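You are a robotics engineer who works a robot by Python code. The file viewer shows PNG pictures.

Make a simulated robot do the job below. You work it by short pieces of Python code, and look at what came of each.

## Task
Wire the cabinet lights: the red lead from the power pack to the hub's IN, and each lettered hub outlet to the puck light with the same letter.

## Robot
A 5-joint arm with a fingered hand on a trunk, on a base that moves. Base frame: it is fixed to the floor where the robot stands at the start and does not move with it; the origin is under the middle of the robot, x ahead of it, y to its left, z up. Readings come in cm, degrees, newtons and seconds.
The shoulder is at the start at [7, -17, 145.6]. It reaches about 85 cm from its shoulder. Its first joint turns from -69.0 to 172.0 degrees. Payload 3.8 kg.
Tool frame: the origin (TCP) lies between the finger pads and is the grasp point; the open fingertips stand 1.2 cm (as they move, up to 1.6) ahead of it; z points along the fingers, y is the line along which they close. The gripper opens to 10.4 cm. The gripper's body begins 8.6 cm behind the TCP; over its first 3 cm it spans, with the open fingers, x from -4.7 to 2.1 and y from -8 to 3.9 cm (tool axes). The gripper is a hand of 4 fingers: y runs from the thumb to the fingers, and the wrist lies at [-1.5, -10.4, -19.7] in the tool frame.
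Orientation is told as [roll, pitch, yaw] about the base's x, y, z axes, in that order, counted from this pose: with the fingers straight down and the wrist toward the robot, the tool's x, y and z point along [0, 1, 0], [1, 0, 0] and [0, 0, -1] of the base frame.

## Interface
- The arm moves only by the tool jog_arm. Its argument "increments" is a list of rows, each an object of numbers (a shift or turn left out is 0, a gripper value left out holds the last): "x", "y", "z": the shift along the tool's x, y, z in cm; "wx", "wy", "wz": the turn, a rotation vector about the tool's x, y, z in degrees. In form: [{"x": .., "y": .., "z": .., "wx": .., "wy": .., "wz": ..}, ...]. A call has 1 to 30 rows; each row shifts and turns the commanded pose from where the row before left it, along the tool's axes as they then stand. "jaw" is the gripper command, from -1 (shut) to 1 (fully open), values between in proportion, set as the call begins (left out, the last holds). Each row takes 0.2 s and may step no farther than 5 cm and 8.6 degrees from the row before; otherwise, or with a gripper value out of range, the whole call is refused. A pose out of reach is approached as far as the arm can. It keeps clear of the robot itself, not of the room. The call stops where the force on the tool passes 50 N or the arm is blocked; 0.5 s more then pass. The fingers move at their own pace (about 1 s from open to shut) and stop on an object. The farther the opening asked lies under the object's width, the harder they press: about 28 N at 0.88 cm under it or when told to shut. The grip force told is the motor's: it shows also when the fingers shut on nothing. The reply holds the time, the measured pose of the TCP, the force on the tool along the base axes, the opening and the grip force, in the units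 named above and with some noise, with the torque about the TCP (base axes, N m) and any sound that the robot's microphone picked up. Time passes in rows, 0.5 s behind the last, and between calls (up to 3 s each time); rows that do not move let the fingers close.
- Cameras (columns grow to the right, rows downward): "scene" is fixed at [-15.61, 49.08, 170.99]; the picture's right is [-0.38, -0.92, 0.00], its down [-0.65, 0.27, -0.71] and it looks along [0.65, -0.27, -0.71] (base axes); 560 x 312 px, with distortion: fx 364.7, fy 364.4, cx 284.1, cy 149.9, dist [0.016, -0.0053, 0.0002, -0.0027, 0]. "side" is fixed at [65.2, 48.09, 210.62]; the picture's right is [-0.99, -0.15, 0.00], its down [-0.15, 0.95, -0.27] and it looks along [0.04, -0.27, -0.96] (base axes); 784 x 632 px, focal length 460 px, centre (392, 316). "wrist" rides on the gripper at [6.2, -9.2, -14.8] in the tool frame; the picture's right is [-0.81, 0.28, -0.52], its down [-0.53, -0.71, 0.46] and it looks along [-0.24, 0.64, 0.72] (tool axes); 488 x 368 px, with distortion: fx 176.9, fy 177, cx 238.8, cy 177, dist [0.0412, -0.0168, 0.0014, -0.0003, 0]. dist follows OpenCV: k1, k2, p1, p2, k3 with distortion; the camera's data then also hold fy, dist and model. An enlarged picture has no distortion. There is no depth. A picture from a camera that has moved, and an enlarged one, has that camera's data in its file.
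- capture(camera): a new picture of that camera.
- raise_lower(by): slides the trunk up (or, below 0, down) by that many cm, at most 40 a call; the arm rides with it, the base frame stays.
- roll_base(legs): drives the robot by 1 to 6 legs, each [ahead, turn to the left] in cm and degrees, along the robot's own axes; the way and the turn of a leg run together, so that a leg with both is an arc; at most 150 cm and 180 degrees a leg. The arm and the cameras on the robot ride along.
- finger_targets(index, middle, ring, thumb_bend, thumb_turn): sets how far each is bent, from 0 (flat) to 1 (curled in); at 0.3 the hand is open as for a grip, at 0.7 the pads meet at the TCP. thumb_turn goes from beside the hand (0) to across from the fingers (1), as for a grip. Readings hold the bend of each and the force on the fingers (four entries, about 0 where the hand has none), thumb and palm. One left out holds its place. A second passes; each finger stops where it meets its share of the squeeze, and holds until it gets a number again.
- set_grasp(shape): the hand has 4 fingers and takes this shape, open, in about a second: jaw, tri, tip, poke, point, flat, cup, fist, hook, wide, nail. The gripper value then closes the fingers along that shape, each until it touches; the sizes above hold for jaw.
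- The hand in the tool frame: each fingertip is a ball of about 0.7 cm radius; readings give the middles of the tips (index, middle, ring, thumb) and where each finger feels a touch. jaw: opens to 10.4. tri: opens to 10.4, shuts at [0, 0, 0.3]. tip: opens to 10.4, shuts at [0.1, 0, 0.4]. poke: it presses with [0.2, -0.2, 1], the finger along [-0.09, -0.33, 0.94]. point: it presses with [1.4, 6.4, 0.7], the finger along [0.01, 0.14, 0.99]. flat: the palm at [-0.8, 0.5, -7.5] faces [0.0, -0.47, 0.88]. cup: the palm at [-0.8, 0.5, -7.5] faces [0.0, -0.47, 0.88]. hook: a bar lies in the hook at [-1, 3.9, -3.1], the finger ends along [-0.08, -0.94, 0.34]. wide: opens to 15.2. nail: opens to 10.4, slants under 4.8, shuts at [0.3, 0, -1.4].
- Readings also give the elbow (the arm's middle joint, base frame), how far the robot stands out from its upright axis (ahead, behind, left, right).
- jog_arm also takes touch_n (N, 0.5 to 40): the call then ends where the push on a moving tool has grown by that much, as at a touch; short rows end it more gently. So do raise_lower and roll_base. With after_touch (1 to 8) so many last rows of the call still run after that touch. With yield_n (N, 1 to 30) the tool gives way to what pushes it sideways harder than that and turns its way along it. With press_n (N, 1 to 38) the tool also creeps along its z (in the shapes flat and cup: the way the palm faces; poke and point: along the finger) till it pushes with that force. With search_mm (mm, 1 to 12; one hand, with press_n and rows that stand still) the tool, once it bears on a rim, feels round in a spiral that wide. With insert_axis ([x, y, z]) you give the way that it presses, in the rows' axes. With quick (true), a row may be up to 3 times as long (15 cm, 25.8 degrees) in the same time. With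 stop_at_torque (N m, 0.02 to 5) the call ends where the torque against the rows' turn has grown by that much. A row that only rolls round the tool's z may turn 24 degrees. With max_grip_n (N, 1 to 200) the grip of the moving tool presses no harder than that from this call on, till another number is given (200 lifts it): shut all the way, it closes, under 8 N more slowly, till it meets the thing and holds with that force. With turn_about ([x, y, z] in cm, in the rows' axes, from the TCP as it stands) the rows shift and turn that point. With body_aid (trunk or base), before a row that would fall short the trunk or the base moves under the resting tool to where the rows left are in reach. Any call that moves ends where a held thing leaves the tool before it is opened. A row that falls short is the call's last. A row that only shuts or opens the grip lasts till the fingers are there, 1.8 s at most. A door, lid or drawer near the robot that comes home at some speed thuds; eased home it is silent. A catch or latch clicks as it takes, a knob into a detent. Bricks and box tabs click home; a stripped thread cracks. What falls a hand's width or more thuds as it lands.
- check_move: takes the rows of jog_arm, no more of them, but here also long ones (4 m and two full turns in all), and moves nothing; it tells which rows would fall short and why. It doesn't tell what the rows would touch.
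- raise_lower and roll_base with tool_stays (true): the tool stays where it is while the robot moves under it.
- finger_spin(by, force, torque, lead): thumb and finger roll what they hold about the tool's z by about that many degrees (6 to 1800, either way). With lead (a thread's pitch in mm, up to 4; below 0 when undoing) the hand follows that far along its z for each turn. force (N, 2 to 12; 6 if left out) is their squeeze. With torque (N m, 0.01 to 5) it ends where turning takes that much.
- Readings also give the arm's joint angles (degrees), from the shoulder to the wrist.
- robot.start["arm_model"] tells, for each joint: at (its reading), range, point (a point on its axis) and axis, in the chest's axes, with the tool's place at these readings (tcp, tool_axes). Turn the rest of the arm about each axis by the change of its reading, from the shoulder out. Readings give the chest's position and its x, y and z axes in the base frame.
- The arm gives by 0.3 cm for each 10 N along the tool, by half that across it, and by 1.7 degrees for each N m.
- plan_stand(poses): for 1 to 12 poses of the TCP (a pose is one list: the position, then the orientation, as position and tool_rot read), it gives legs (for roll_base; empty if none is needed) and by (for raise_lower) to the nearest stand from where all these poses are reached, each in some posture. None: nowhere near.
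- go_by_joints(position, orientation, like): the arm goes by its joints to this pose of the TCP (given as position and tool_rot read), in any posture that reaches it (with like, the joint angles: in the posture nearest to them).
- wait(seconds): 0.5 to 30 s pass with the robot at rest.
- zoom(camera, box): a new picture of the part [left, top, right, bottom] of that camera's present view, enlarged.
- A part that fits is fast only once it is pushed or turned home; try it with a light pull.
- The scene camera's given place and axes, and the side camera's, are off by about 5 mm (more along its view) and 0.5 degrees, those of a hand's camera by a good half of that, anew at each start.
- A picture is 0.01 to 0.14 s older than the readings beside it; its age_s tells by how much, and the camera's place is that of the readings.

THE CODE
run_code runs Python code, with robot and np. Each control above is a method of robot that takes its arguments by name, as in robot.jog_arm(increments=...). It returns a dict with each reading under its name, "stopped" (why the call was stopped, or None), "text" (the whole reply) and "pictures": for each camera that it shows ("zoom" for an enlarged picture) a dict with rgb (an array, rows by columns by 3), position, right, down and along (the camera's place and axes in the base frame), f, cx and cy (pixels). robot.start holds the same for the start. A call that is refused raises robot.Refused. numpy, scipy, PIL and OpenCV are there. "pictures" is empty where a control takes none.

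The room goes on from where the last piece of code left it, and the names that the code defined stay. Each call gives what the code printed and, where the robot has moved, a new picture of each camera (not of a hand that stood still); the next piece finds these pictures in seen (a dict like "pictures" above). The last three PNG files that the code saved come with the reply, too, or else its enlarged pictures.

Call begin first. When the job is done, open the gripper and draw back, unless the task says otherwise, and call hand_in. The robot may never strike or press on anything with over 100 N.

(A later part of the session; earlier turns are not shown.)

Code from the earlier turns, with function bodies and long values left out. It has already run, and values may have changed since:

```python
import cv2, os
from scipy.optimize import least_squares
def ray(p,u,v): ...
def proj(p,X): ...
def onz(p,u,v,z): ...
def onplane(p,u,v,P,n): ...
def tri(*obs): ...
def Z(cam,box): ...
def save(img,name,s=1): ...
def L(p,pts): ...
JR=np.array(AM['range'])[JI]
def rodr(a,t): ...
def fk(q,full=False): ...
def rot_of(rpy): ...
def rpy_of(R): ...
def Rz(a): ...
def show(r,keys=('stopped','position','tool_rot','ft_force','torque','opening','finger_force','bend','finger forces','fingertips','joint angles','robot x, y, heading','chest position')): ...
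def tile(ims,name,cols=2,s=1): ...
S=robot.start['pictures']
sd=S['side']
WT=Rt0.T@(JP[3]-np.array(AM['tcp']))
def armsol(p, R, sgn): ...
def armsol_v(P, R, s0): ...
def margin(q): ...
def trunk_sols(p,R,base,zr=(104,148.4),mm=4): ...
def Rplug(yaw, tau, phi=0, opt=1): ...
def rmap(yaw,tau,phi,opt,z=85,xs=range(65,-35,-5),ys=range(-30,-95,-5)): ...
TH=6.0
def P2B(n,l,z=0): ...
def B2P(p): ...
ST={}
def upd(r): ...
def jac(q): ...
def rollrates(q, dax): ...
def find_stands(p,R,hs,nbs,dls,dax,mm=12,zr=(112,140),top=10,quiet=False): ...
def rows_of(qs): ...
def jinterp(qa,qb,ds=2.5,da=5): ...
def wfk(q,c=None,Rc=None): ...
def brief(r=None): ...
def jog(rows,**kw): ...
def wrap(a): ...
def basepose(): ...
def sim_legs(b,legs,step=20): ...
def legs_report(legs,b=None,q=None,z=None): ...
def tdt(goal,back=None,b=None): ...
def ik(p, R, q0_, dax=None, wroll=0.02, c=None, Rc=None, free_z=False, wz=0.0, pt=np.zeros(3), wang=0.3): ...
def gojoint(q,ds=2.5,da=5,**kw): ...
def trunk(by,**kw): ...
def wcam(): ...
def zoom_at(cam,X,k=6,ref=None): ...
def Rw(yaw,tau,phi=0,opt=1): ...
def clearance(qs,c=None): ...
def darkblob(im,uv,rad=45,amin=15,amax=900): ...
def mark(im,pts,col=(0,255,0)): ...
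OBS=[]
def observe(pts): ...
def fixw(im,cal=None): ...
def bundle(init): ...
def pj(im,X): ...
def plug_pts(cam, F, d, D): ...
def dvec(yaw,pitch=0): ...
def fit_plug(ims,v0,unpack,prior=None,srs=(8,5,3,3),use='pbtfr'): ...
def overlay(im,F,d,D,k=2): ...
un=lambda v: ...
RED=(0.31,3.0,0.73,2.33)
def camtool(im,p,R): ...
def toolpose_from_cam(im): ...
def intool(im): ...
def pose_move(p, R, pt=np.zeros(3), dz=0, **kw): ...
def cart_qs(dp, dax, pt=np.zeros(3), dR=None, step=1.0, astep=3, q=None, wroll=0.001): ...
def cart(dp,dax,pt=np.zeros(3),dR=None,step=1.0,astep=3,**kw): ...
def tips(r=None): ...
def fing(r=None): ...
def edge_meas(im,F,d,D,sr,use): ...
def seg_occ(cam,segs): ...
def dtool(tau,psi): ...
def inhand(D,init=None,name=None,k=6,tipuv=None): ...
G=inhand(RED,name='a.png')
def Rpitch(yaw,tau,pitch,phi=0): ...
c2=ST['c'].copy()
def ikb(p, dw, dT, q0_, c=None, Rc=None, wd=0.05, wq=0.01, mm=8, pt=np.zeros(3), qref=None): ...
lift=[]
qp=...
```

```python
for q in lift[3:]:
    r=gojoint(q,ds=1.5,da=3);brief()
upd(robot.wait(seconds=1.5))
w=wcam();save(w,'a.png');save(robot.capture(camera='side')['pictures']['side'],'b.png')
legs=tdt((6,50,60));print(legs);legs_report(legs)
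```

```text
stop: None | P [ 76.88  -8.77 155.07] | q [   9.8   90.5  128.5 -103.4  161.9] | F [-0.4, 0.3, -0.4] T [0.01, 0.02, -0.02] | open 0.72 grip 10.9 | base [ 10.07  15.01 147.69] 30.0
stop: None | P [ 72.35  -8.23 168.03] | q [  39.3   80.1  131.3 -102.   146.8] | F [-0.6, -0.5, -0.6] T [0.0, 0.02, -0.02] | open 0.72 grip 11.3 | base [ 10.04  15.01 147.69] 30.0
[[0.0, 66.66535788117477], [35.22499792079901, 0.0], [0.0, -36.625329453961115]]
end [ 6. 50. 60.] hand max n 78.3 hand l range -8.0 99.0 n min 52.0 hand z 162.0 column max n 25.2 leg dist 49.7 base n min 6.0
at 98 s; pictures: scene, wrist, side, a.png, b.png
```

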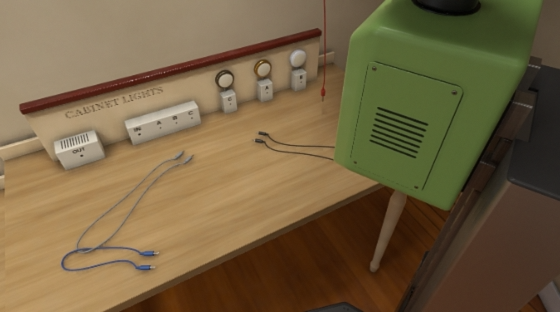

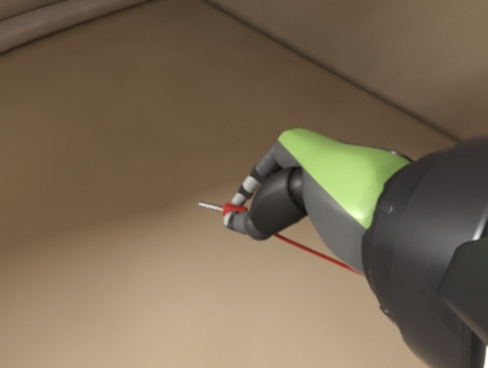

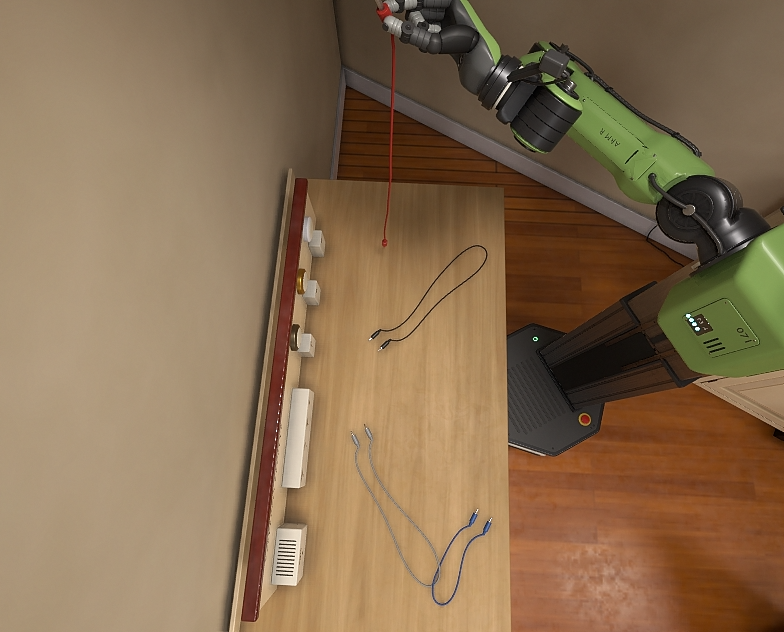

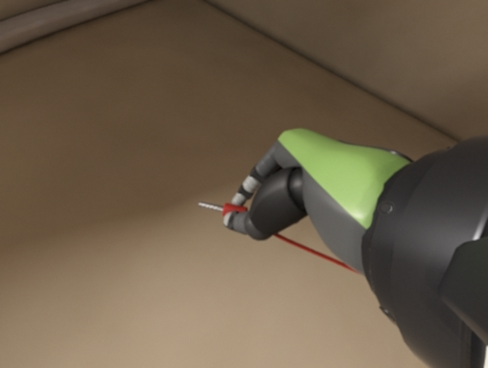

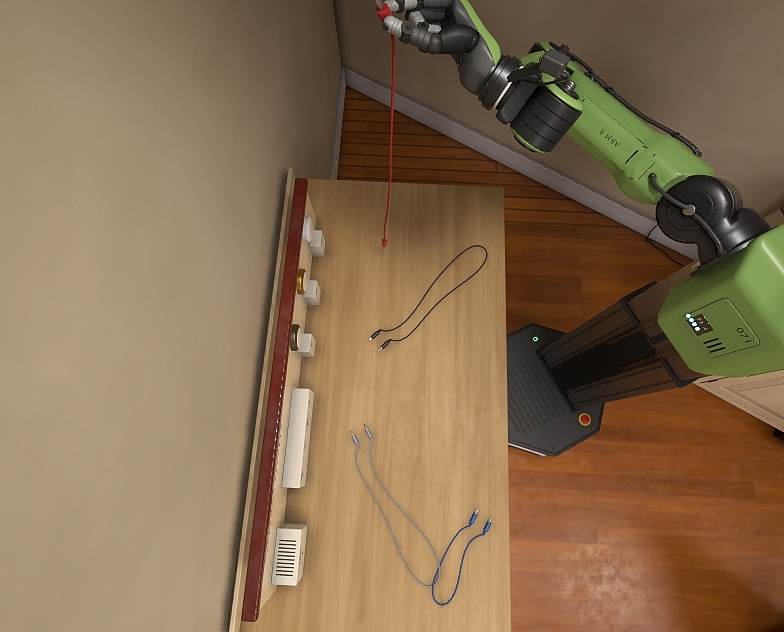

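```python
sc=S['scene']
for uv in [(0,311),(0,250),(0,200),(0,178),(100,311)]: print(uv,B2P(onz(sc,*uv,84.3)))
for uv in [(100,311),(200,311),(300,311)]: print('floor',uv,B2P(onz(sc,*uv,0)))
for uv in [(515,631),(600,631),(783,631),(783,500)]: print('side floor',uv,B2P(onz(sd,*uv,0)))
for z in (0,10,25,50,75): print(z,proj(sd,P2B(44,82,z)),proj(sc,P2B(44,82,z)))
save(Z('scene',[0,130,140,210]),'a.png',1.5)
```

```text
(0, 311) [50.91 91.59 84.3 ]
(0, 250) [68.8  91.65 84.3 ]
(0, 200) [87.36 91.68 84.3 ]
(0, 178) [97.01 91.69 84.3 ]
(100, 311) [39.81 71.57 84.3 ]
floor (100, 311) [88.62 92.12 -0.  ]
floor (200, 311) [66.58 52.28  0.  ]
floor (300, 311) [44.52 12.11  0.  ]
side floor (515, 631) [ 17.42 109.27   0.  ]
side floor (600, 631) [-16.39 107.59  -0.  ]
side floor (783, 631) [-89.21 103.96   0.  ]
side floor (783, 500) [-98.05  54.74   0.  ]
0 [449.31 551.97] [145.96 400.46]
10 [452.35 557.57] [138.86 394.36]
25 [457.56 567.18] [126.72 383.94]
50 [468.59 587.51] [101.18 362.07]
75 [484.07 616.05] [ 65.61 331.74]
at 101 s; pictures: a.png
```

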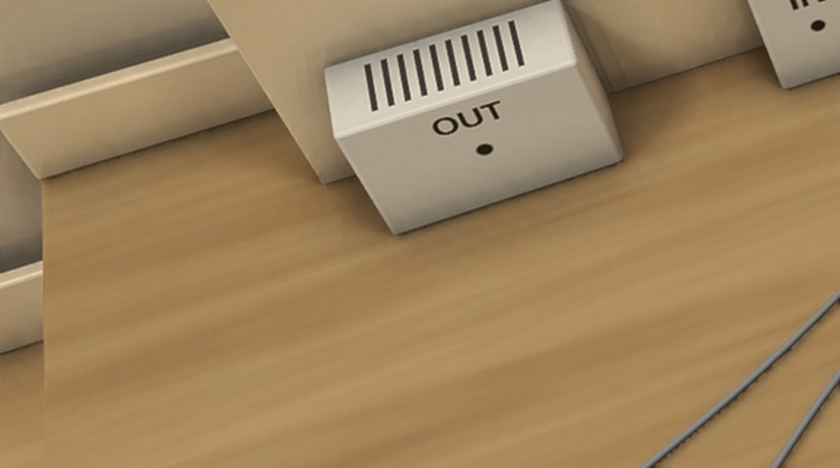

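```python
b=basepose();l1=[[-28.,0.]];b1=sim_legs(b,l1)[-1]
legs=l1+tdt((8,69.5,62),b=b1);print(legs);legs_report(legs)
r=upd(robot.roll_base(legs=legs));brief();fing()
upd(robot.wait(seconds=2))
```

```text
[[-28.0, 0.0], [0.0, 42.080764663181185], [71.97996948471312, 0.0], [0.0, -10.040736235967529]]
end [ 8.  69.5 62. ] hand max n 75.2 hand l range -22.0 95.0 n min 48.0 hand z 162.0 column max n 18.5 leg dist 38.1 base n min -14.0
stop: None | P [ 72.58  83.54 168.03] | q [  39.4   80.1  131.3 -102.1  146.6] | F [-0.2, 0.6, -1.3] T [0.01, 0.01, -0.02] | open 0.78 grip 11.9 | base [  7.4   70.04 147.68] 62.3
   grip 11.9 open 0.78 ff [9.9, 0.0, 0.0, 0.1, 10.8, 0.0] tips [0.13, 0.99, 0.47] [0.1, -1.26, 0.28] touch [[0.05, 0.63, 0.51], None, None, [0.02, -0.82, 0.37]]
at 112 s; pictures: scene, wrist, side
```

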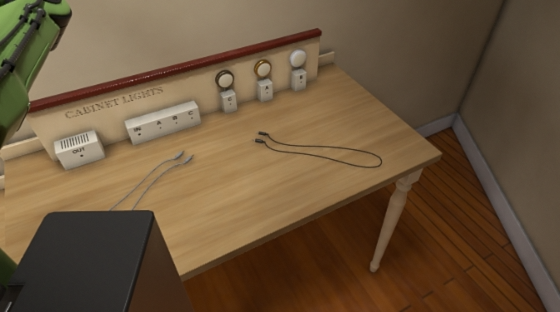

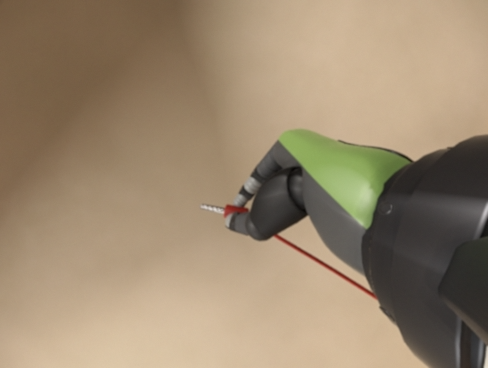

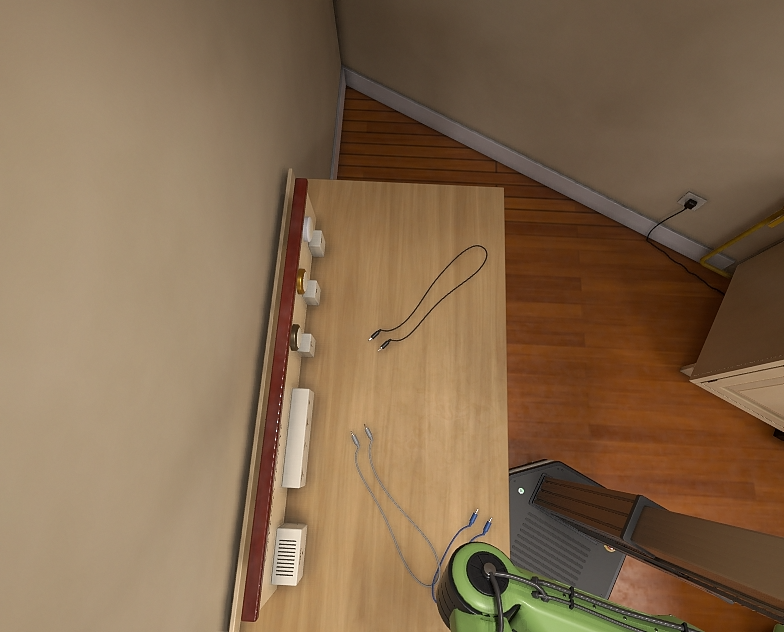

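```python
sd=S['side']
X,e=tri((sc,323.5,100),(sd,384,248));print(X,e,B2P(X))
v,e=ik(P2B(83,67.5,89.1),Rw(0,35),[10,50,55,-78,148],free_z=True);print(v,e,ST['c'][2]+v[5])
qins=v[:5]
way=[((84,57,166),60),((84,57,160),55),((78,57,155),50),((72,57,149),45),((68,58,141),35),((66,62,131),25),((69,67,119),12),((76,68,108),3)]
qp=ST['q'];lay=[]
for pos,pitch in way:
    q=ikb(P2B(*pos),dvec(TH,pitch),G['d'],qp,mm=10,wd=0.03);pp,RR=wfk(q);print(q.round(0),B2P(pp),'plug dir',B2P(RR@G['d']),'wrist',B2P(RR@WT),clearance(jinterp(qp,q)));qp=q;lay.append(q)
```

```text
[75.66 -4.26 91.7 ] [0.13, 0.13] [ 74.8  -12.14  91.7 ]
[  2.89  47.1   66.43 -87.03 154.03 -12.05] 3.765876499528531e-12 135.62994579357752
[  56.   90.   91. -105.   57.] [ 84.76  57.04 166.54] plug dir [ 0.85  0.5  -0.15] wrist [-18.74   9.97   7.09] [ 89.18 162.59 145.06]
[  41.   90.   89. -105.    8.] [ 85.13  57.1  160.52] plug dir [ 0.42  0.08 -0.9 ] wrist [-15.15  14.63   7.56] [ 89.2  156.12 149.7 ]
[  26.   90.   88. -105.  -22.] [ 85.65  57.85 157.19] plug dir [-0.01 -0.47 -0.88] wrist [-13.34  17.39   4.52] [ 89.1  151.09 149.16]
[   5.   90.   86. -105.  -23.] [ 86.77  58.97 149.91] plug dir [-0.18 -0.73 -0.66] wrist [-12.37  18.62   0.92] [ 91.07 141.82 148.12]
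[ -33.   90.  100. -105.  -24.] [ 83.15  62.51 133.9 ] plug dir [-0.11 -0.99 -0.09] wrist [-16.93  14.26  -3.29] [ 91.07 125.9  130.59]
[ -52.   90.  127. -105.  -26.] [ 71.5   66.62 122.52] plug dir [ 0.23 -0.97  0.06] wrist [-20.77   7.58   3.42] [ 85.84 115.54 125.91]
[ -56.   84.  130. -105.  -92.] [ 69.04  67.11 118.84] plug dir [ 0.66 -0.37  0.65] wrist [-21.12   4.7    5.7 ] [ 72.9  112.64 124.51]
[ -56.   81.  107.  -64. -111.] [ 75.99  68.01 107.98] plug dir [ 0.9  -0.06  0.44] wrist [-19.1   -0.64  11.65] [ 80.58 103.67 119.59]
at 112 s; pictures: none, as the robot has not moved
```

```python
way=[((82,81,166),60),((82,81,161),55),((77,81,156),50),((72,81,150),45),((69,79,141),35),((69,76,131),25),((71,72,120),12),((76,68,108),3)]
qp=ST['q'];lay=[]
for pos,pitch in way:
    q=ikb(P2B(*pos),dvec(TH+25,pitch),G['d'],qp,mm=10,wd=0.02,wq=0.02);pp,RR=wfk(q);print(q.round(0),B2P(pp),'plug dir',B2P(RR@G['d']),'wrist',B2P(RR@WT),clearance(jinterp(qp,q)));qp=q;lay.append(q)
```

```text
[ 40.  78. 114. -96. 147.] [ 81.98  80.99 165.99] plug dir [0.41 0.23 0.88] wrist [-22.16  -0.76  -3.  ] [ 84.31 160.37 144.19]
[  36.   77.  115. -103.  147.] [ 82.01  81.01 161.01] plug dir [0.53 0.24 0.82] wrist [-22.37   0.57  -0.45] [ 84.87 155.95 143.1 ]
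[  17.   92.  126. -105.   86.] [ 77.46  81.56 156.21] plug dir [ 0.56  0.81 -0.17] wrist [-22.36   0.81   0.19] [ 84.87 153.21 143.1 ]
[  13.   87.  134. -105.   27.] [ 74.02  81.6  150.14] plug dir [ 0.47  0.23 -0.85] wrist [-22.24   1.25   2.17] [ 80.51 143.66 146.44]
[  -1.   81.  134. -105.  -13.] [ 73.52  80.09 140.33] plug dir [ 0.32 -0.51 -0.8 ] wrist [-21.74   3.17   4.25] [ 76.63 134.42 142.05]
[ -19.   79.  134. -105.  -25.] [ 71.54  76.42 130.06] plug dir [ 0.23 -0.82 -0.53] wrist [-20.98   4.72   6.19] [ 75.46 124.7  136.22]
[-56.  94. 129. -95. -59.] [ 70.99  72.03 119.99] plug dir [ 0.61 -0.68  0.41] wrist [-21.47   1.9    6.01] [ 74.28 113.94 125.97]
[-56.  82. 107. -61. -92.] [ 75.97  68.01 108.05] plug dir [ 0.86 -0.34  0.37] wrist [-19.07  -0.47  11.7 ] [ 80.38 103.24 119.71]
at 112 s; pictures: none, as the robot has not moved
```

```python
def ikq(p,qref,wq=(0.01,0.01,0.01,0.02,0.2),c=None,mm=9,pt=np.zeros(3),q0_=None):
    qref=np.array(qref,float);wq=np.array(wq)
    def f(q):
        pp,RR=wfk(q,c);return np.r_[pp+RR@pt-p,(q-qref)*wq]
    lo,hi=JR[:,0]+mm,JR[:,1]-mm
    return least_squares(f,np.clip(qref if q0_ is None else q0_,lo+.01,hi-.01),bounds=(lo,hi)).x
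def cz(z): c=ST['c'].copy();c[2]=z;return c
way=[((82,81,167),147.7),((82,81,161.5),142.2),((78,81,158),138.2),((73,81,153),132.5),((69,80,146),125),((70,77,136),125),((72,74,124),125),((74,71,112),125),((76,68,100),130),((78,66,96),136)]
qp=ST['q'];lay=[]
for pos,z in way:
    qr=qp.copy();qr[4]=150
    q=ikq(P2B(*pos),qr,c=cz(z));pp,RR=wfk(q,cz(z));print(z,q.round(0),B2P(pp),'plug dir',B2P(RR@G['d']),'wrist',B2P(RR@WT),clearance(jinterp(qp,q),cz(z)));qp=q;lay.append((q,z))
```

```text
147.7 [ 45.  75. 113. -96. 150.] [ 81.99  81.   166.99] plug dir [0.42 0.11 0.9 ] wrist [-22.17  -0.91  -2.9 ] [ 84.34 160.68 143.38]
142.2 [ 45.  75. 113. -96. 150.] [ 82.   81.  161.5] plug dir [0.42 0.11 0.9 ] wrist [-22.17  -0.92  -2.9 ] [ 84.35 155.18 137.88]
138.2 [  41.   79.  121. -101.  150.] [ 78.01  81.   158.  ] plug dir [0.37 0.18 0.91] wrist [-21.98  -1.    -4.07] [ 84.35 151.19 133.88]
132.5 [  35.   88.  131. -106.  150.] [ 73.02  81.04 153.03] plug dir [0.28 0.33 0.9 ] wrist [-21.46  -1.34  -6.2 ] [ 80.11 146.28 129.45]
125 [  35.   91.  135. -106.  150.] [ 70.26  81.28 147.18] plug dir [0.2  0.38 0.91] wrist [-20.87  -2.21  -7.75] [ 74.83 140.32 125.52]
125 [  21.   91.  132. -106.  148.] [ 74.13  83.99 139.15] plug dir [0.34 0.55 0.77] wrist [-21.82  -2.27  -4.41] [ 76.07 135.74 126.6 ]
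125 [  -2.   91.  124. -106.  147.] [ 79.49  83.47 123.56] plug dir [0.56 0.71 0.44] wrist [-22.37   0.17   0.73] [ 82.5  121.93 124.28]
125 [ -28.   91.  117. -106.  148.] [ 80.46  77.11 107.6 ] plug dir [0.68 0.73 0.04] wrist [-21.73   3.52   4.03] [ 84.08 105.37 111.64]
130 [ -42.   82.  116. -106.  150.] [76.01 68.01 99.99] plug dir [ 0.74  0.64 -0.2 ] wrist [-19.98   6.67   7.57] [ 84.07  97.86 107.56]
136 [-24.  60.  98. -95. 150.] [77.99 66.   96.01] plug dir [ 0.9   0.44 -0.08] wrist [-16.56   8.66  12.31] [ 82.63  95.   108.32]
at 112 s; pictures: none, as the robot has not moved
```

```python
def go_qz(q,z,**kw):
    r=gojoint(q,ds=1.0,da=3)
    if abs(z-ST['c'][2])>0.3: r=trunk(z-ST['c'][2])
    brief();return r
go_qz(*lay[0]);upd(robot.wait(seconds=4))
ims=[]
go_qz(lay[1][0],143.2);upd(robot.wait(seconds=1));ims.append(Z('side',[260,480,460,632]))
for q,z in lay[2:5]:
    go_qz(q,z);ims.append(Z('side',[260,480,460,632]))
tile(ims,'a.png',2,0.7)
```

```text
stop: None | P [ 82.09  81.04 166.93] | q [ 44.1  74.9 113.  -96.2 150.4] | F [0.0, -0.3, -1.0] T [0.01, -0.04, 0.02] | open 0.78 grip 10.9 | base [  7.43  70.02 147.68] 62.2
stop: None | P [ 81.96  81.   162.59] | q [ 44.5  74.5 113.  -96.8 150.2] | F [-0.4, -0.2, -0.4] T [0.02, 0.0, 0.0] | open 0.77 grip 11.8 | base [  7.45  70.03 143.5 ] 62.2
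stop: None | P [ 78.21  81.07 158.21] | q [  41.7   78.5  120.9 -101.1  149.5] | F [0.7, 0.4, -0.9] T [0.01, 0.0, 0.0] | open 0.78 grip 11.4 | base [  7.41  70.02 138.28] 62.2
stop: None | P [ 73.06  81.11 153.03] | q [  34.2   87.7  131.  -106.1  150.6] | F [0.3, -0.3, -1.0] T [0.03, 0.04, 0.01] | open 0.78 grip 10.6 | base [  7.47  69.97 132.66] 62.2
stop: None | P [ 70.5   81.32 147.08] | q [  34.5   90.8  134.7 -105.6  149.6] | F [0.0, -0.2, -0.3] T [0.01, 0.01, 0.04] | open 0.78 grip 11.2 | base [  7.51  70.01 124.77] 62.2
at 134 s; pictures: scene, wrist, side, a.png
```

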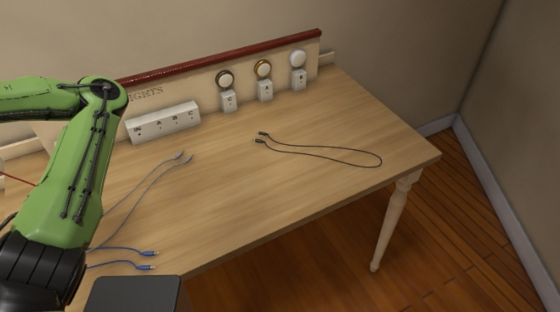

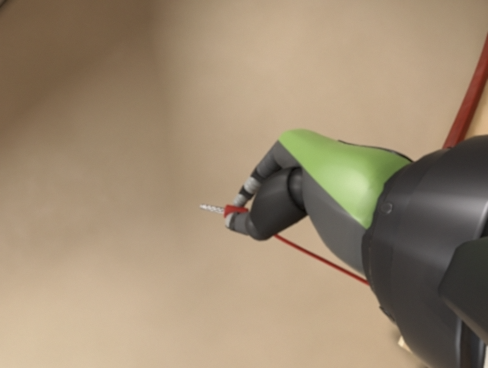

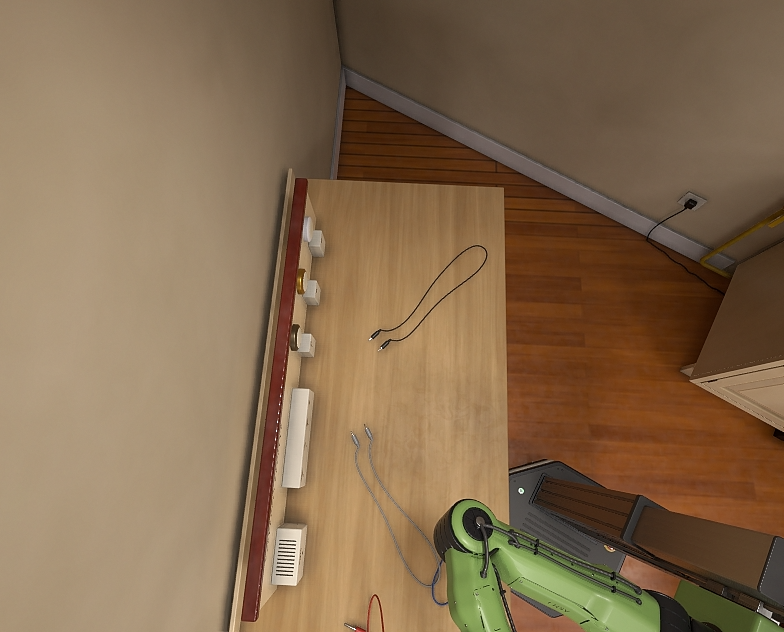

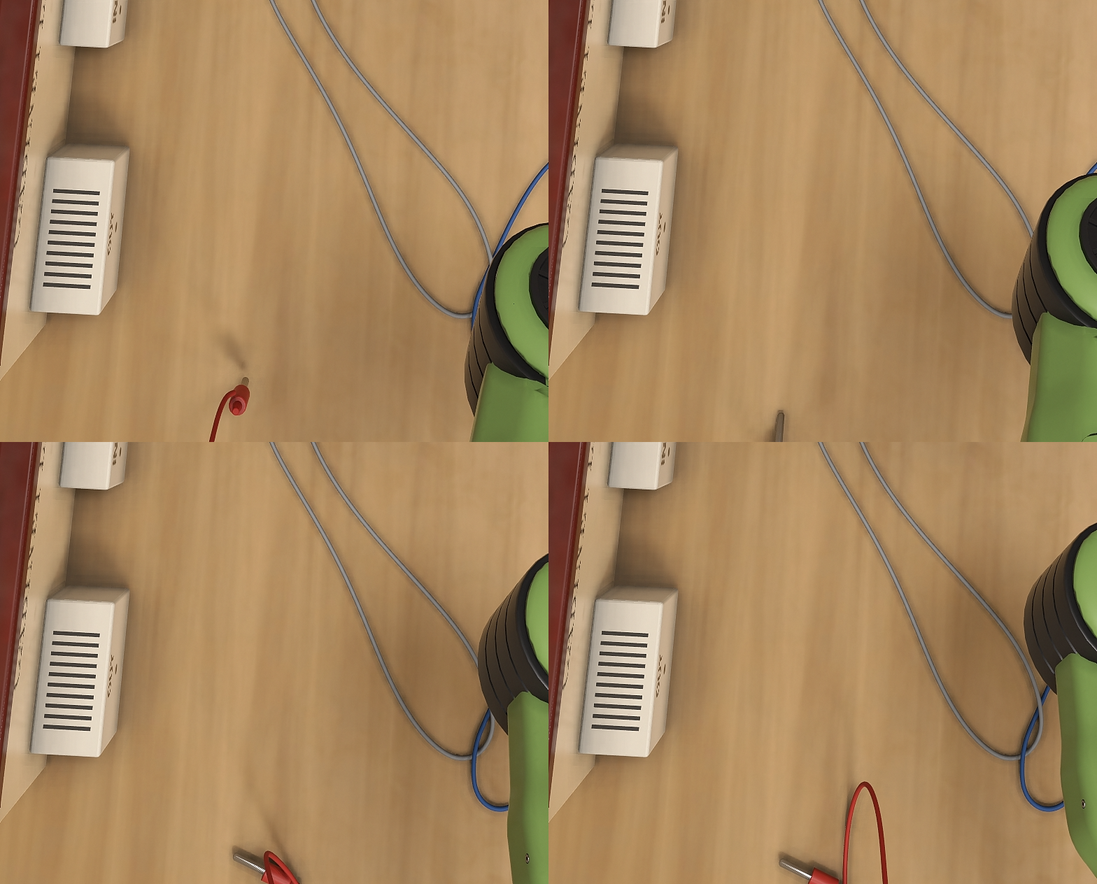

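```python
ims=[]
for k in range(2):
    r=upd(robot.roll_base(legs=[[-10,0]]));brief();ims.append(Z('side',[260,480,460,632]))
tile(ims,'a.png',2,0.8)
```

```text
stop: None | P [ 65.89  72.35 147.16] | q [  34.5   90.8  134.7 -105.7  149.6] | F [0.2, 0.4, -0.2] T [0.01, 0.0, 0.01] | open 0.78 grip 11.0 | base [  2.77  61.18 124.86] 62.2
stop: None | P [ 60.85  62.94 147.22] | q [  34.6   90.7  134.7 -105.7  149.4] | F [-1.5, -0.9, 0.0] T [-0.01, 0.01, 0.02] | open 0.77 grip 11.6 | base [ -2.13  51.59 124.8 ] 62.2
at 141 s; pictures: scene, wrist, side, a.png
```

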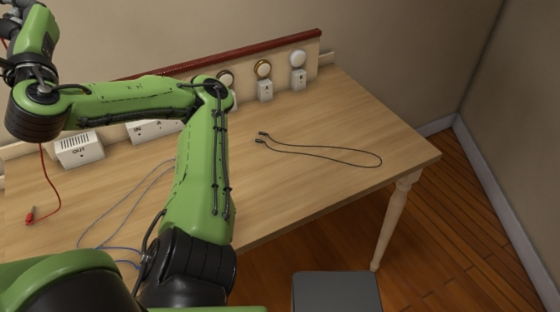

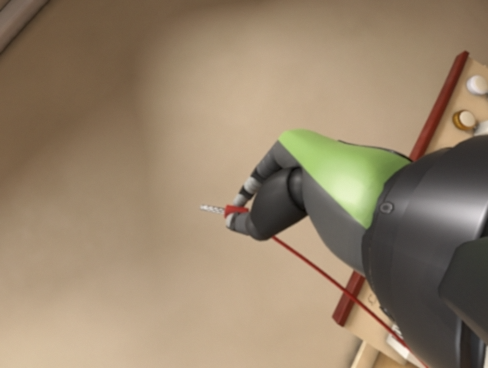

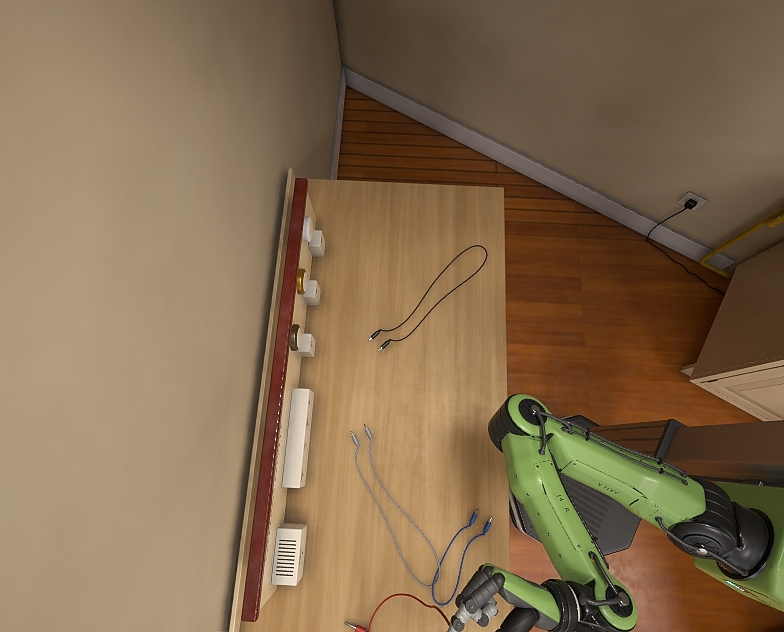

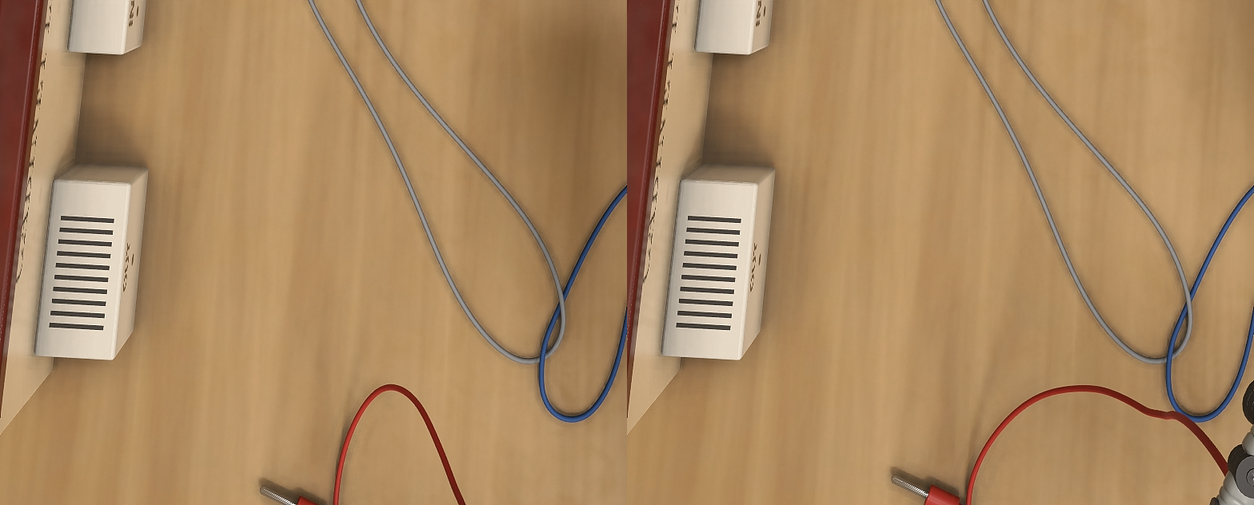

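```python
a=Z('scene',[0,185,100,240]);save(a,'a.png',1.5)
A=onz(sd,346,624,85);B=onz(sd,362,630,85);print(B2P(A),B2P(B),np.degrees(np.arctan2(*(B2P(A-B))[1::-1])))
print('as is');_=find_stands([75,82,86],Rplug(-25,36),range(30,100,10),range(-10,11,3),range(-20,22,3),Rz(-25)@[1,0,0],top=6,mm=8)
for yaw in (0,25,50):
    print(yaw);_=find_stands([72,76,86],Rplug(yaw,36),range(40,100,10),range(-10,11,3),range(-20,16,3),Rz(yaw)@[1,0,0],top=4)
```

```text
[78.81 82.27 85.  ] [74.91 83.32 85.  ] -15.14489317376365
as is
(50, 5, 101) 132.9 [  4.  45.  67. -97. 163.] [ 0.9  1.1 -1. ] [ 44.  84. 109.]
(50, 2, 101) 129.5 [  9.  47.  64. -98. 159.] [ 1.2  1.1 -0.9] [ 43.  85. 107.]
(50, 5, 98) 128.9 [   6.   46.   74. -106.  161.] [ 0.9  1.3 -0.8] [ 45.  81. 106.]
(60, -1, 89) 126.0 [  17.   49.   58. -104.  160.] [ 1.4  1.3 -0.7] [ 44.  82. 106.]
(50, -1, 101) 124.5 [  15.   51.   62. -100.  153.] [ 1.4  1.1 -0.7] [ 42.  85. 105.]
(60, -1, 92) 130.5 [ 15.  48.  50. -95. 162.] [ 1.5  1.1 -0.9] [ 43.  85. 109.]
0
(60, -7, 83) 131.6 [  6.  49.  59. -80. 150.] [ 0.9  1.1 -1.1] [ 36.  72. 110.]
(60, -4, 83) 133.7 [  0.  48.  65. -82. 155.] [ 0.6  1.1 -1.1] [ 38.  71. 111.]
(50, -4, 89) 127.1 [  4.  50.  77. -88. 145.] [ 0.7  1.2 -0.9] [ 36.  70. 105.]
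(50, -7, 89) 124.3 [ 10.  51.  72. -87. 140.] [ 0.9  1.2 -0.8] [ 35.  72. 104.]
25
(50, -10, 86) 130.4 [  8.  48.  61. -57. 126.] [ 0.4  0.8 -0.9] [ 31.  69. 108.]
(50, -7, 83) 128.5 [  3.  49.  75. -67. 129.] [ 0.2  0.9 -0.9] [ 33.  64. 106.]
(50, -10, 83) 127.4 [ 10.  48.  67. -64. 124.] [ 0.4  0.9 -0.8] [ 31.  67. 106.]
(50, -10, 89) 132.8 [  7.  48.  55. -50. 127.] [ 0.3  0.7 -0.9] [ 31.  72. 111.]
50
(40, -1, 86) 138.5 [  0.  38.  67. -32. 104.] [-0.5  0.5 -0.5] [ 31.  63. 112.]
(50, -4, 83) 138.8 [ -4.  45.  61. -30. 117.] [-0.6  0.3 -0.5] [ 32.  61. 115.]
(40, 2, 86) 135.3 [ -9.  43.  82. -41. 112.] [-0.6  0.4 -0.5] [ 32.  59. 111.]
(50, -7, 77) 136.8 [  8.  41.  57. -34. 108.] [-0.3  0.5 -0.6] [ 32.  62. 112.]
at 144 s; pictures: a.png
```

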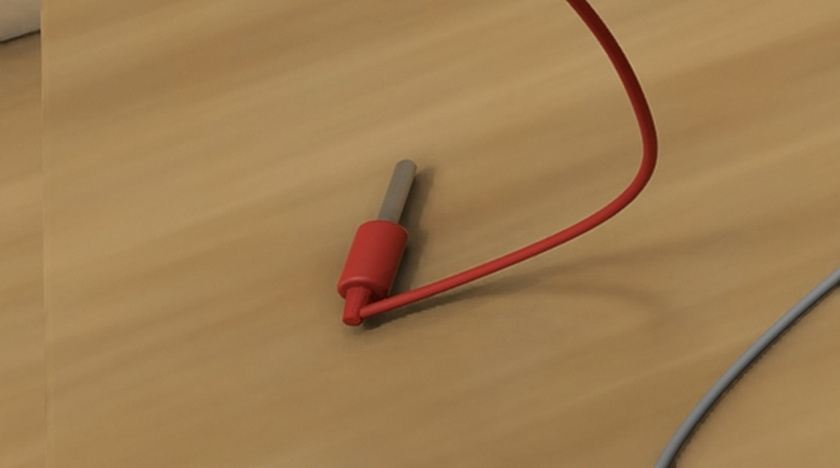

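```python
ims=[]
for k in range(3):
    r=trunk(1.5);ims.append(Z('scene',[0,170,120,237]))
brief();tile(ims,'a.png',3,1)
```

```text
stop: None | P [ 61.14  63.39 151.53] | q [  34.8   90.6  134.6 -105.5  149.2] | F [0.0, -0.1, 0.1] T [-0.01, 0.0, -0.01] | open 0.78 grip 11.5 | base [ -1.95  52.12 129.11] 62.2
at 150 s; pictures: scene, wrist, side, a.png
```

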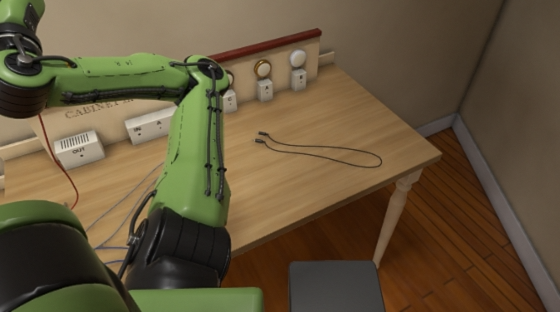

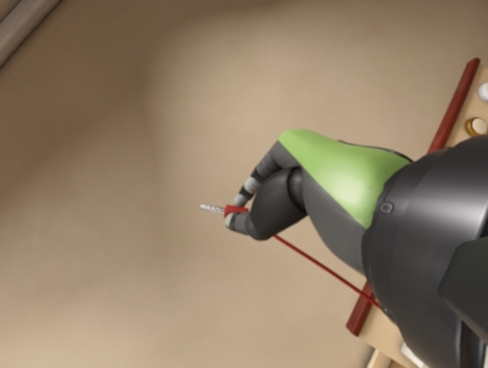

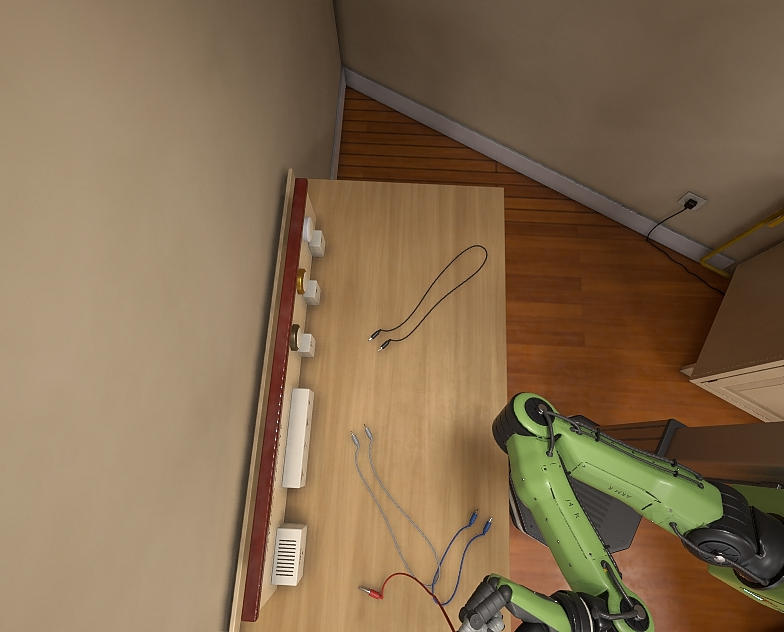

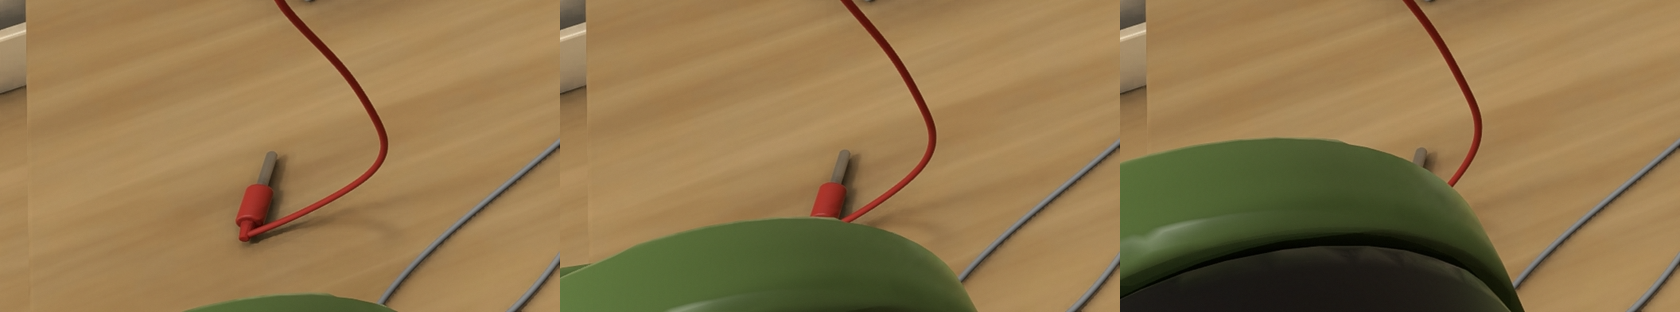

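```python
for st in [(4.6,64.4,52),(8,62,55),(7,66,50),(9,66,50)]:
    for nn in (85,90.3):
        for z,q,E in trunk_sols([nn,49.3,89.3],Rplug(2.7,34),st): print(st,nn,round(z,1),q.round(0),(Rz(st[2])@rollrates(q,Rz(-st[2])@[1,0,0])).round(1))
qp=ST['q'];lay=[]
for q in ([20,91,130,-105,149],[0,88,122,-104,149],[-12,75,110,-98,148]):
    pp,RR=wfk(q);print(q,B2P(pp),'plug dir',B2P(RR@G['d']),clearance(jinterp(qp,q)));qp=q;lay.append(q)
```

```text
(4.6, 64.4, 52) 85 133.7 [ 10.  50.  57. -73. 139.] [ 1.   0.9 -1. ]
(4.6, 64.4, 52) 90.3 125.5 [ 24.  53.  50. -74. 128.] [ 1.8  1.  -0.7]
(8, 62, 55) 85 137.6 [  2.  48.  61. -74. 147.] [ 0.7  1.  -1.1]
(8, 62, 55) 90.3 132.9 [ 14.  50.  51. -72. 138.] [ 1.3  1.  -1. ]
(7, 66, 50) 85 134.9 [  6.  49.  62. -74. 141.] [ 0.8  0.9 -1. ]
(7, 66, 50) 90.3 128.9 [ 18.  51.  54. -73. 131.] [ 1.4  1.  -0.8]
(9, 66, 50) 85 136.3 [  1.  48.  66. -75. 144.] [ 0.6  0.9 -1.1]
(9, 66, 50) 90.3 131.7 [ 13.  50.  57. -73. 135.] [ 1.1  0.9 -0.9]
[20, 91, 130, -105, 149] [ 65.68  66.17 142.65] plug dir [0.35 0.54 0.76] [ 67.69 139.27 130.67]
[0, 88, 122, -104, 149] [ 70.9   65.76 127.12] plug dir [0.56 0.67 0.49] [ 73.95 125.78 127.91]
[-12, 75, 110, -98, 148] [ 73.48  60.29 108.33] plug dir [0.75 0.63 0.22] [ 77.43 107.19 115.88]
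at 150 s; pictures: none, as the robot has not moved
```

```python
r=gojoint(lay[0],ds=1.2,da=3);r=gojoint(lay[1],ds=1.2,da=3);brief()
legs=[[8.,-17.],[7.5,0.],[0.,7.]];legs_report(legs)
r=upd(robot.roll_base(legs=legs));brief()
a=Z('side',[260,440,500,632]);save(a,'a.png')
v,e=ik(P2B(82,49.3,89.3),Rw(2.7,34),[6,49,62,-74,141],free_z=True);print(v,e,ST['c'][2]+v[5])
for q in jinterp(ST['q'],v[:5])[::3]: print(q.round(0),B2P(wfk(q,cz(146))[0]))
```

```text
stop: None | P [ 70.75  65.68 127.34] | q [   0.2   88.   122.4 -104.6  149. ] | F [0.1, 0.3, -0.1] T [-0.03, -0.01, -0.02] | open 0.78 grip 11.3 | base [ -1.98  52.12 129.11] 62.2
end [ 8.01 63.88 52.25] hand max n 85.5 hand l range 50.0 66.0 n min 72.0 hand z 126.0 column max n 14.6 leg dist 40.3 base n min -2.0
stop: None | P [ 81.91  64.4  127.4 ] | q [   0.3   87.9  122.5 -104.6  148.9] | F [0.4, 0.3, 0.1] T [0.01, 0.01, -0.01] | open 0.78 grip 11.8 | base [  7.96  63.78 129.17] 52.1
[ -2.82  47.52  69.87 -77.58 148.93   8.39] 1.5631940186722204e-13 137.5645714307561
[   0.   88.  122. -105.  149.] [ 81.82  64.41 144.19]
[  -0.   83.  116. -101.  149.] [ 84.34  62.65 140.07]
[ -0.  78. 110. -98. 149.] [ 86.35  60.76 135.4 ]
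[ -1.  73. 104. -95. 149.] [ 87.75  58.81 130.24]
[ -1.  69.  97. -92. 149.] [ 88.46  56.84 124.64]
[ -2.  64.  91. -88. 149.] [ 88.41  54.9  118.69]
[ -2.  59.  85. -85. 149.] [ 87.52  53.05 112.49]
[ -2.  54.  78. -82. 149.] [ 85.76  51.32 106.16]
[ -3.  49.  72. -79. 149.] [83.09 49.77 99.83]
at 162 s; pictures: scene, wrist, side, a.png
```

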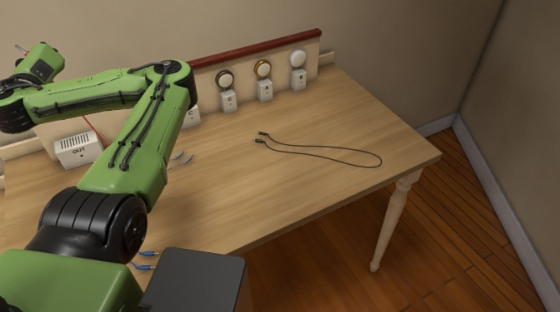

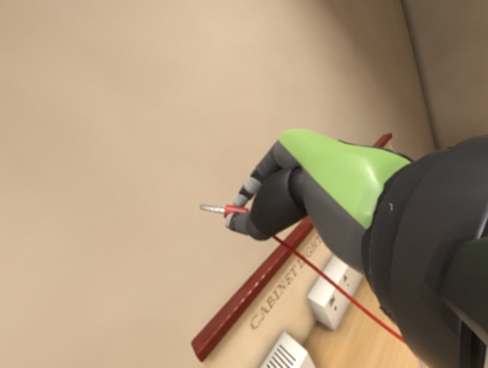

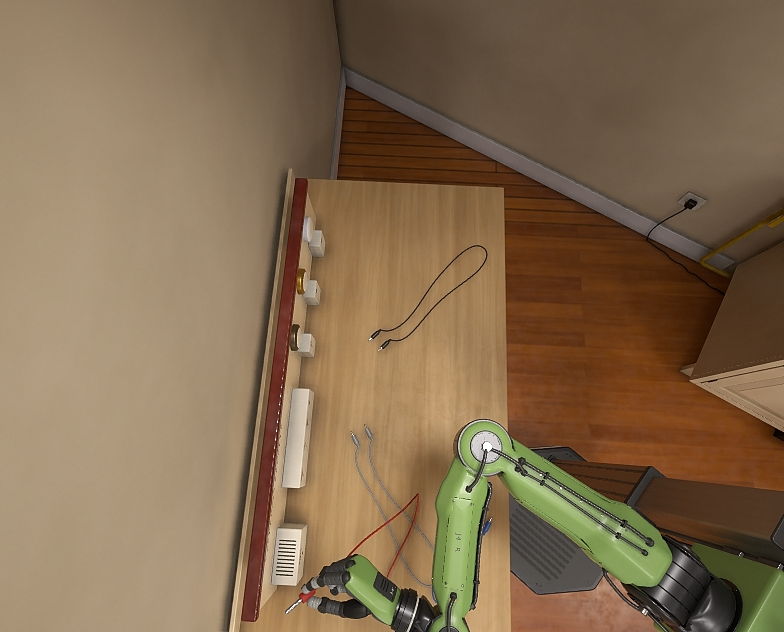

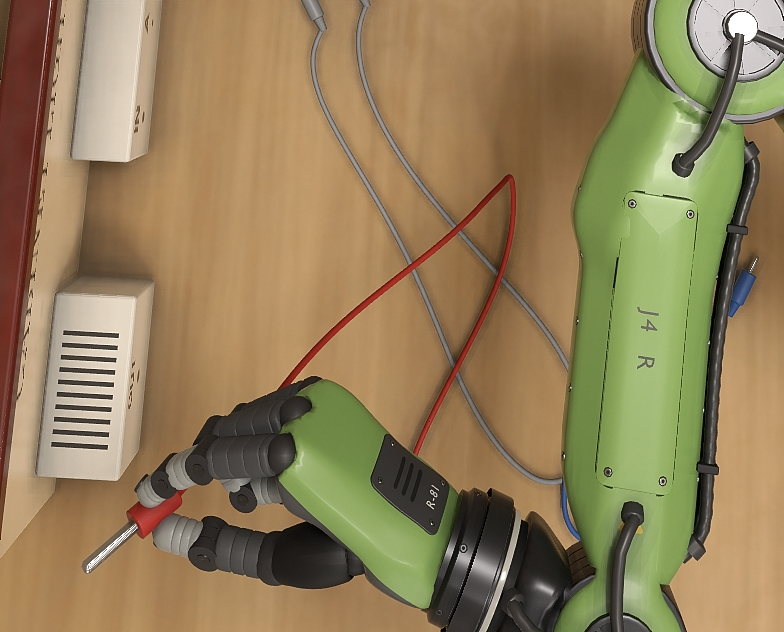

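```python
qm=np.array([-14,74,112,-96,149.]);print(B2P(wfk(qm)[0]),clearance(jinterp(ST['q'],qm)),clearance(jinterp(qm,v[:5]),cz(143)))
r=gojoint(qm,ds=1.2,da=3);brief()
r=trunk(143-ST['c'][2]);r=gojoint(v[:5],ds=1.2,da=3);brief();fing()
HP={'IN':P2B(91.5,49.2,89.05),'hA':P2B(91.5,42.2,89.05),'hB':P2B(91.5,36.7,89.05),'hC':P2B(91.5,31.2,89.05),'OUT':P2B(90.3,67.2,89.05)}
def observe(pts,rad=40):
    w=wcam();th=[]
    for nm,X in pts.items():
        u,v_=proj(w,X)
        if not(15<u<473 and 15<v_<353) or (X-w['position'])@w['along']<3: continue
        im=zoom_at('wrist',X,6,w);pr=pj(fixw(im),X)[0];uv=darkblob(im,pr,rad=rad,amax=2500)
        o=mark(im,[uv]);cv2.circle(o,(int(pr[0]),int(pr[1])),3,(255,0,0),1);th.append(o)
        if uv is not None: OBS.append(dict(nm=nm,im=im,uv=uv,p=ST['p'].copy(),R=ST['R'].copy(),q=ST['q'].copy()))
    return th
th=observe(HP);tile(th,'a.png',3)
```

```text
[ 82.48  59.89 106.63] [ 87.22 105.59 114.87] [ 90.01  93.74 110.23]
stop: None | P [ 82.58  59.85 106.74] | q [-14.5  74.5 111.9 -95.8 149.7] | F [0.6, -0.4, 0.1] T [-0.01, -0.01, 0.01] | open 0.78 grip 11.7 | base [  8.02  63.79 129.31] 52.1
stop: None | P [82.2  49.27 94.27] | q [ -2.3  47.4  69.3 -77.8 148.5] | F [0.5, -0.2, -0.2] T [0.0, 0.04, -0.02] | open 0.73 grip 10.9 | base [  8.13  63.75 142.74] 52.1
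   grip 10.9 open 0.73 ff [9.3, 0.0, 0.0, 0.0, 9.3, 0.0] tips [0.23, 0.95, 0.39] [0.1, -1.26, 0.28] touch [[0.09, 0.51, 0.61], None, None, [0.02, -0.82, 0.45]]
at 176 s; pictures: scene, wrist, side, a.png
```

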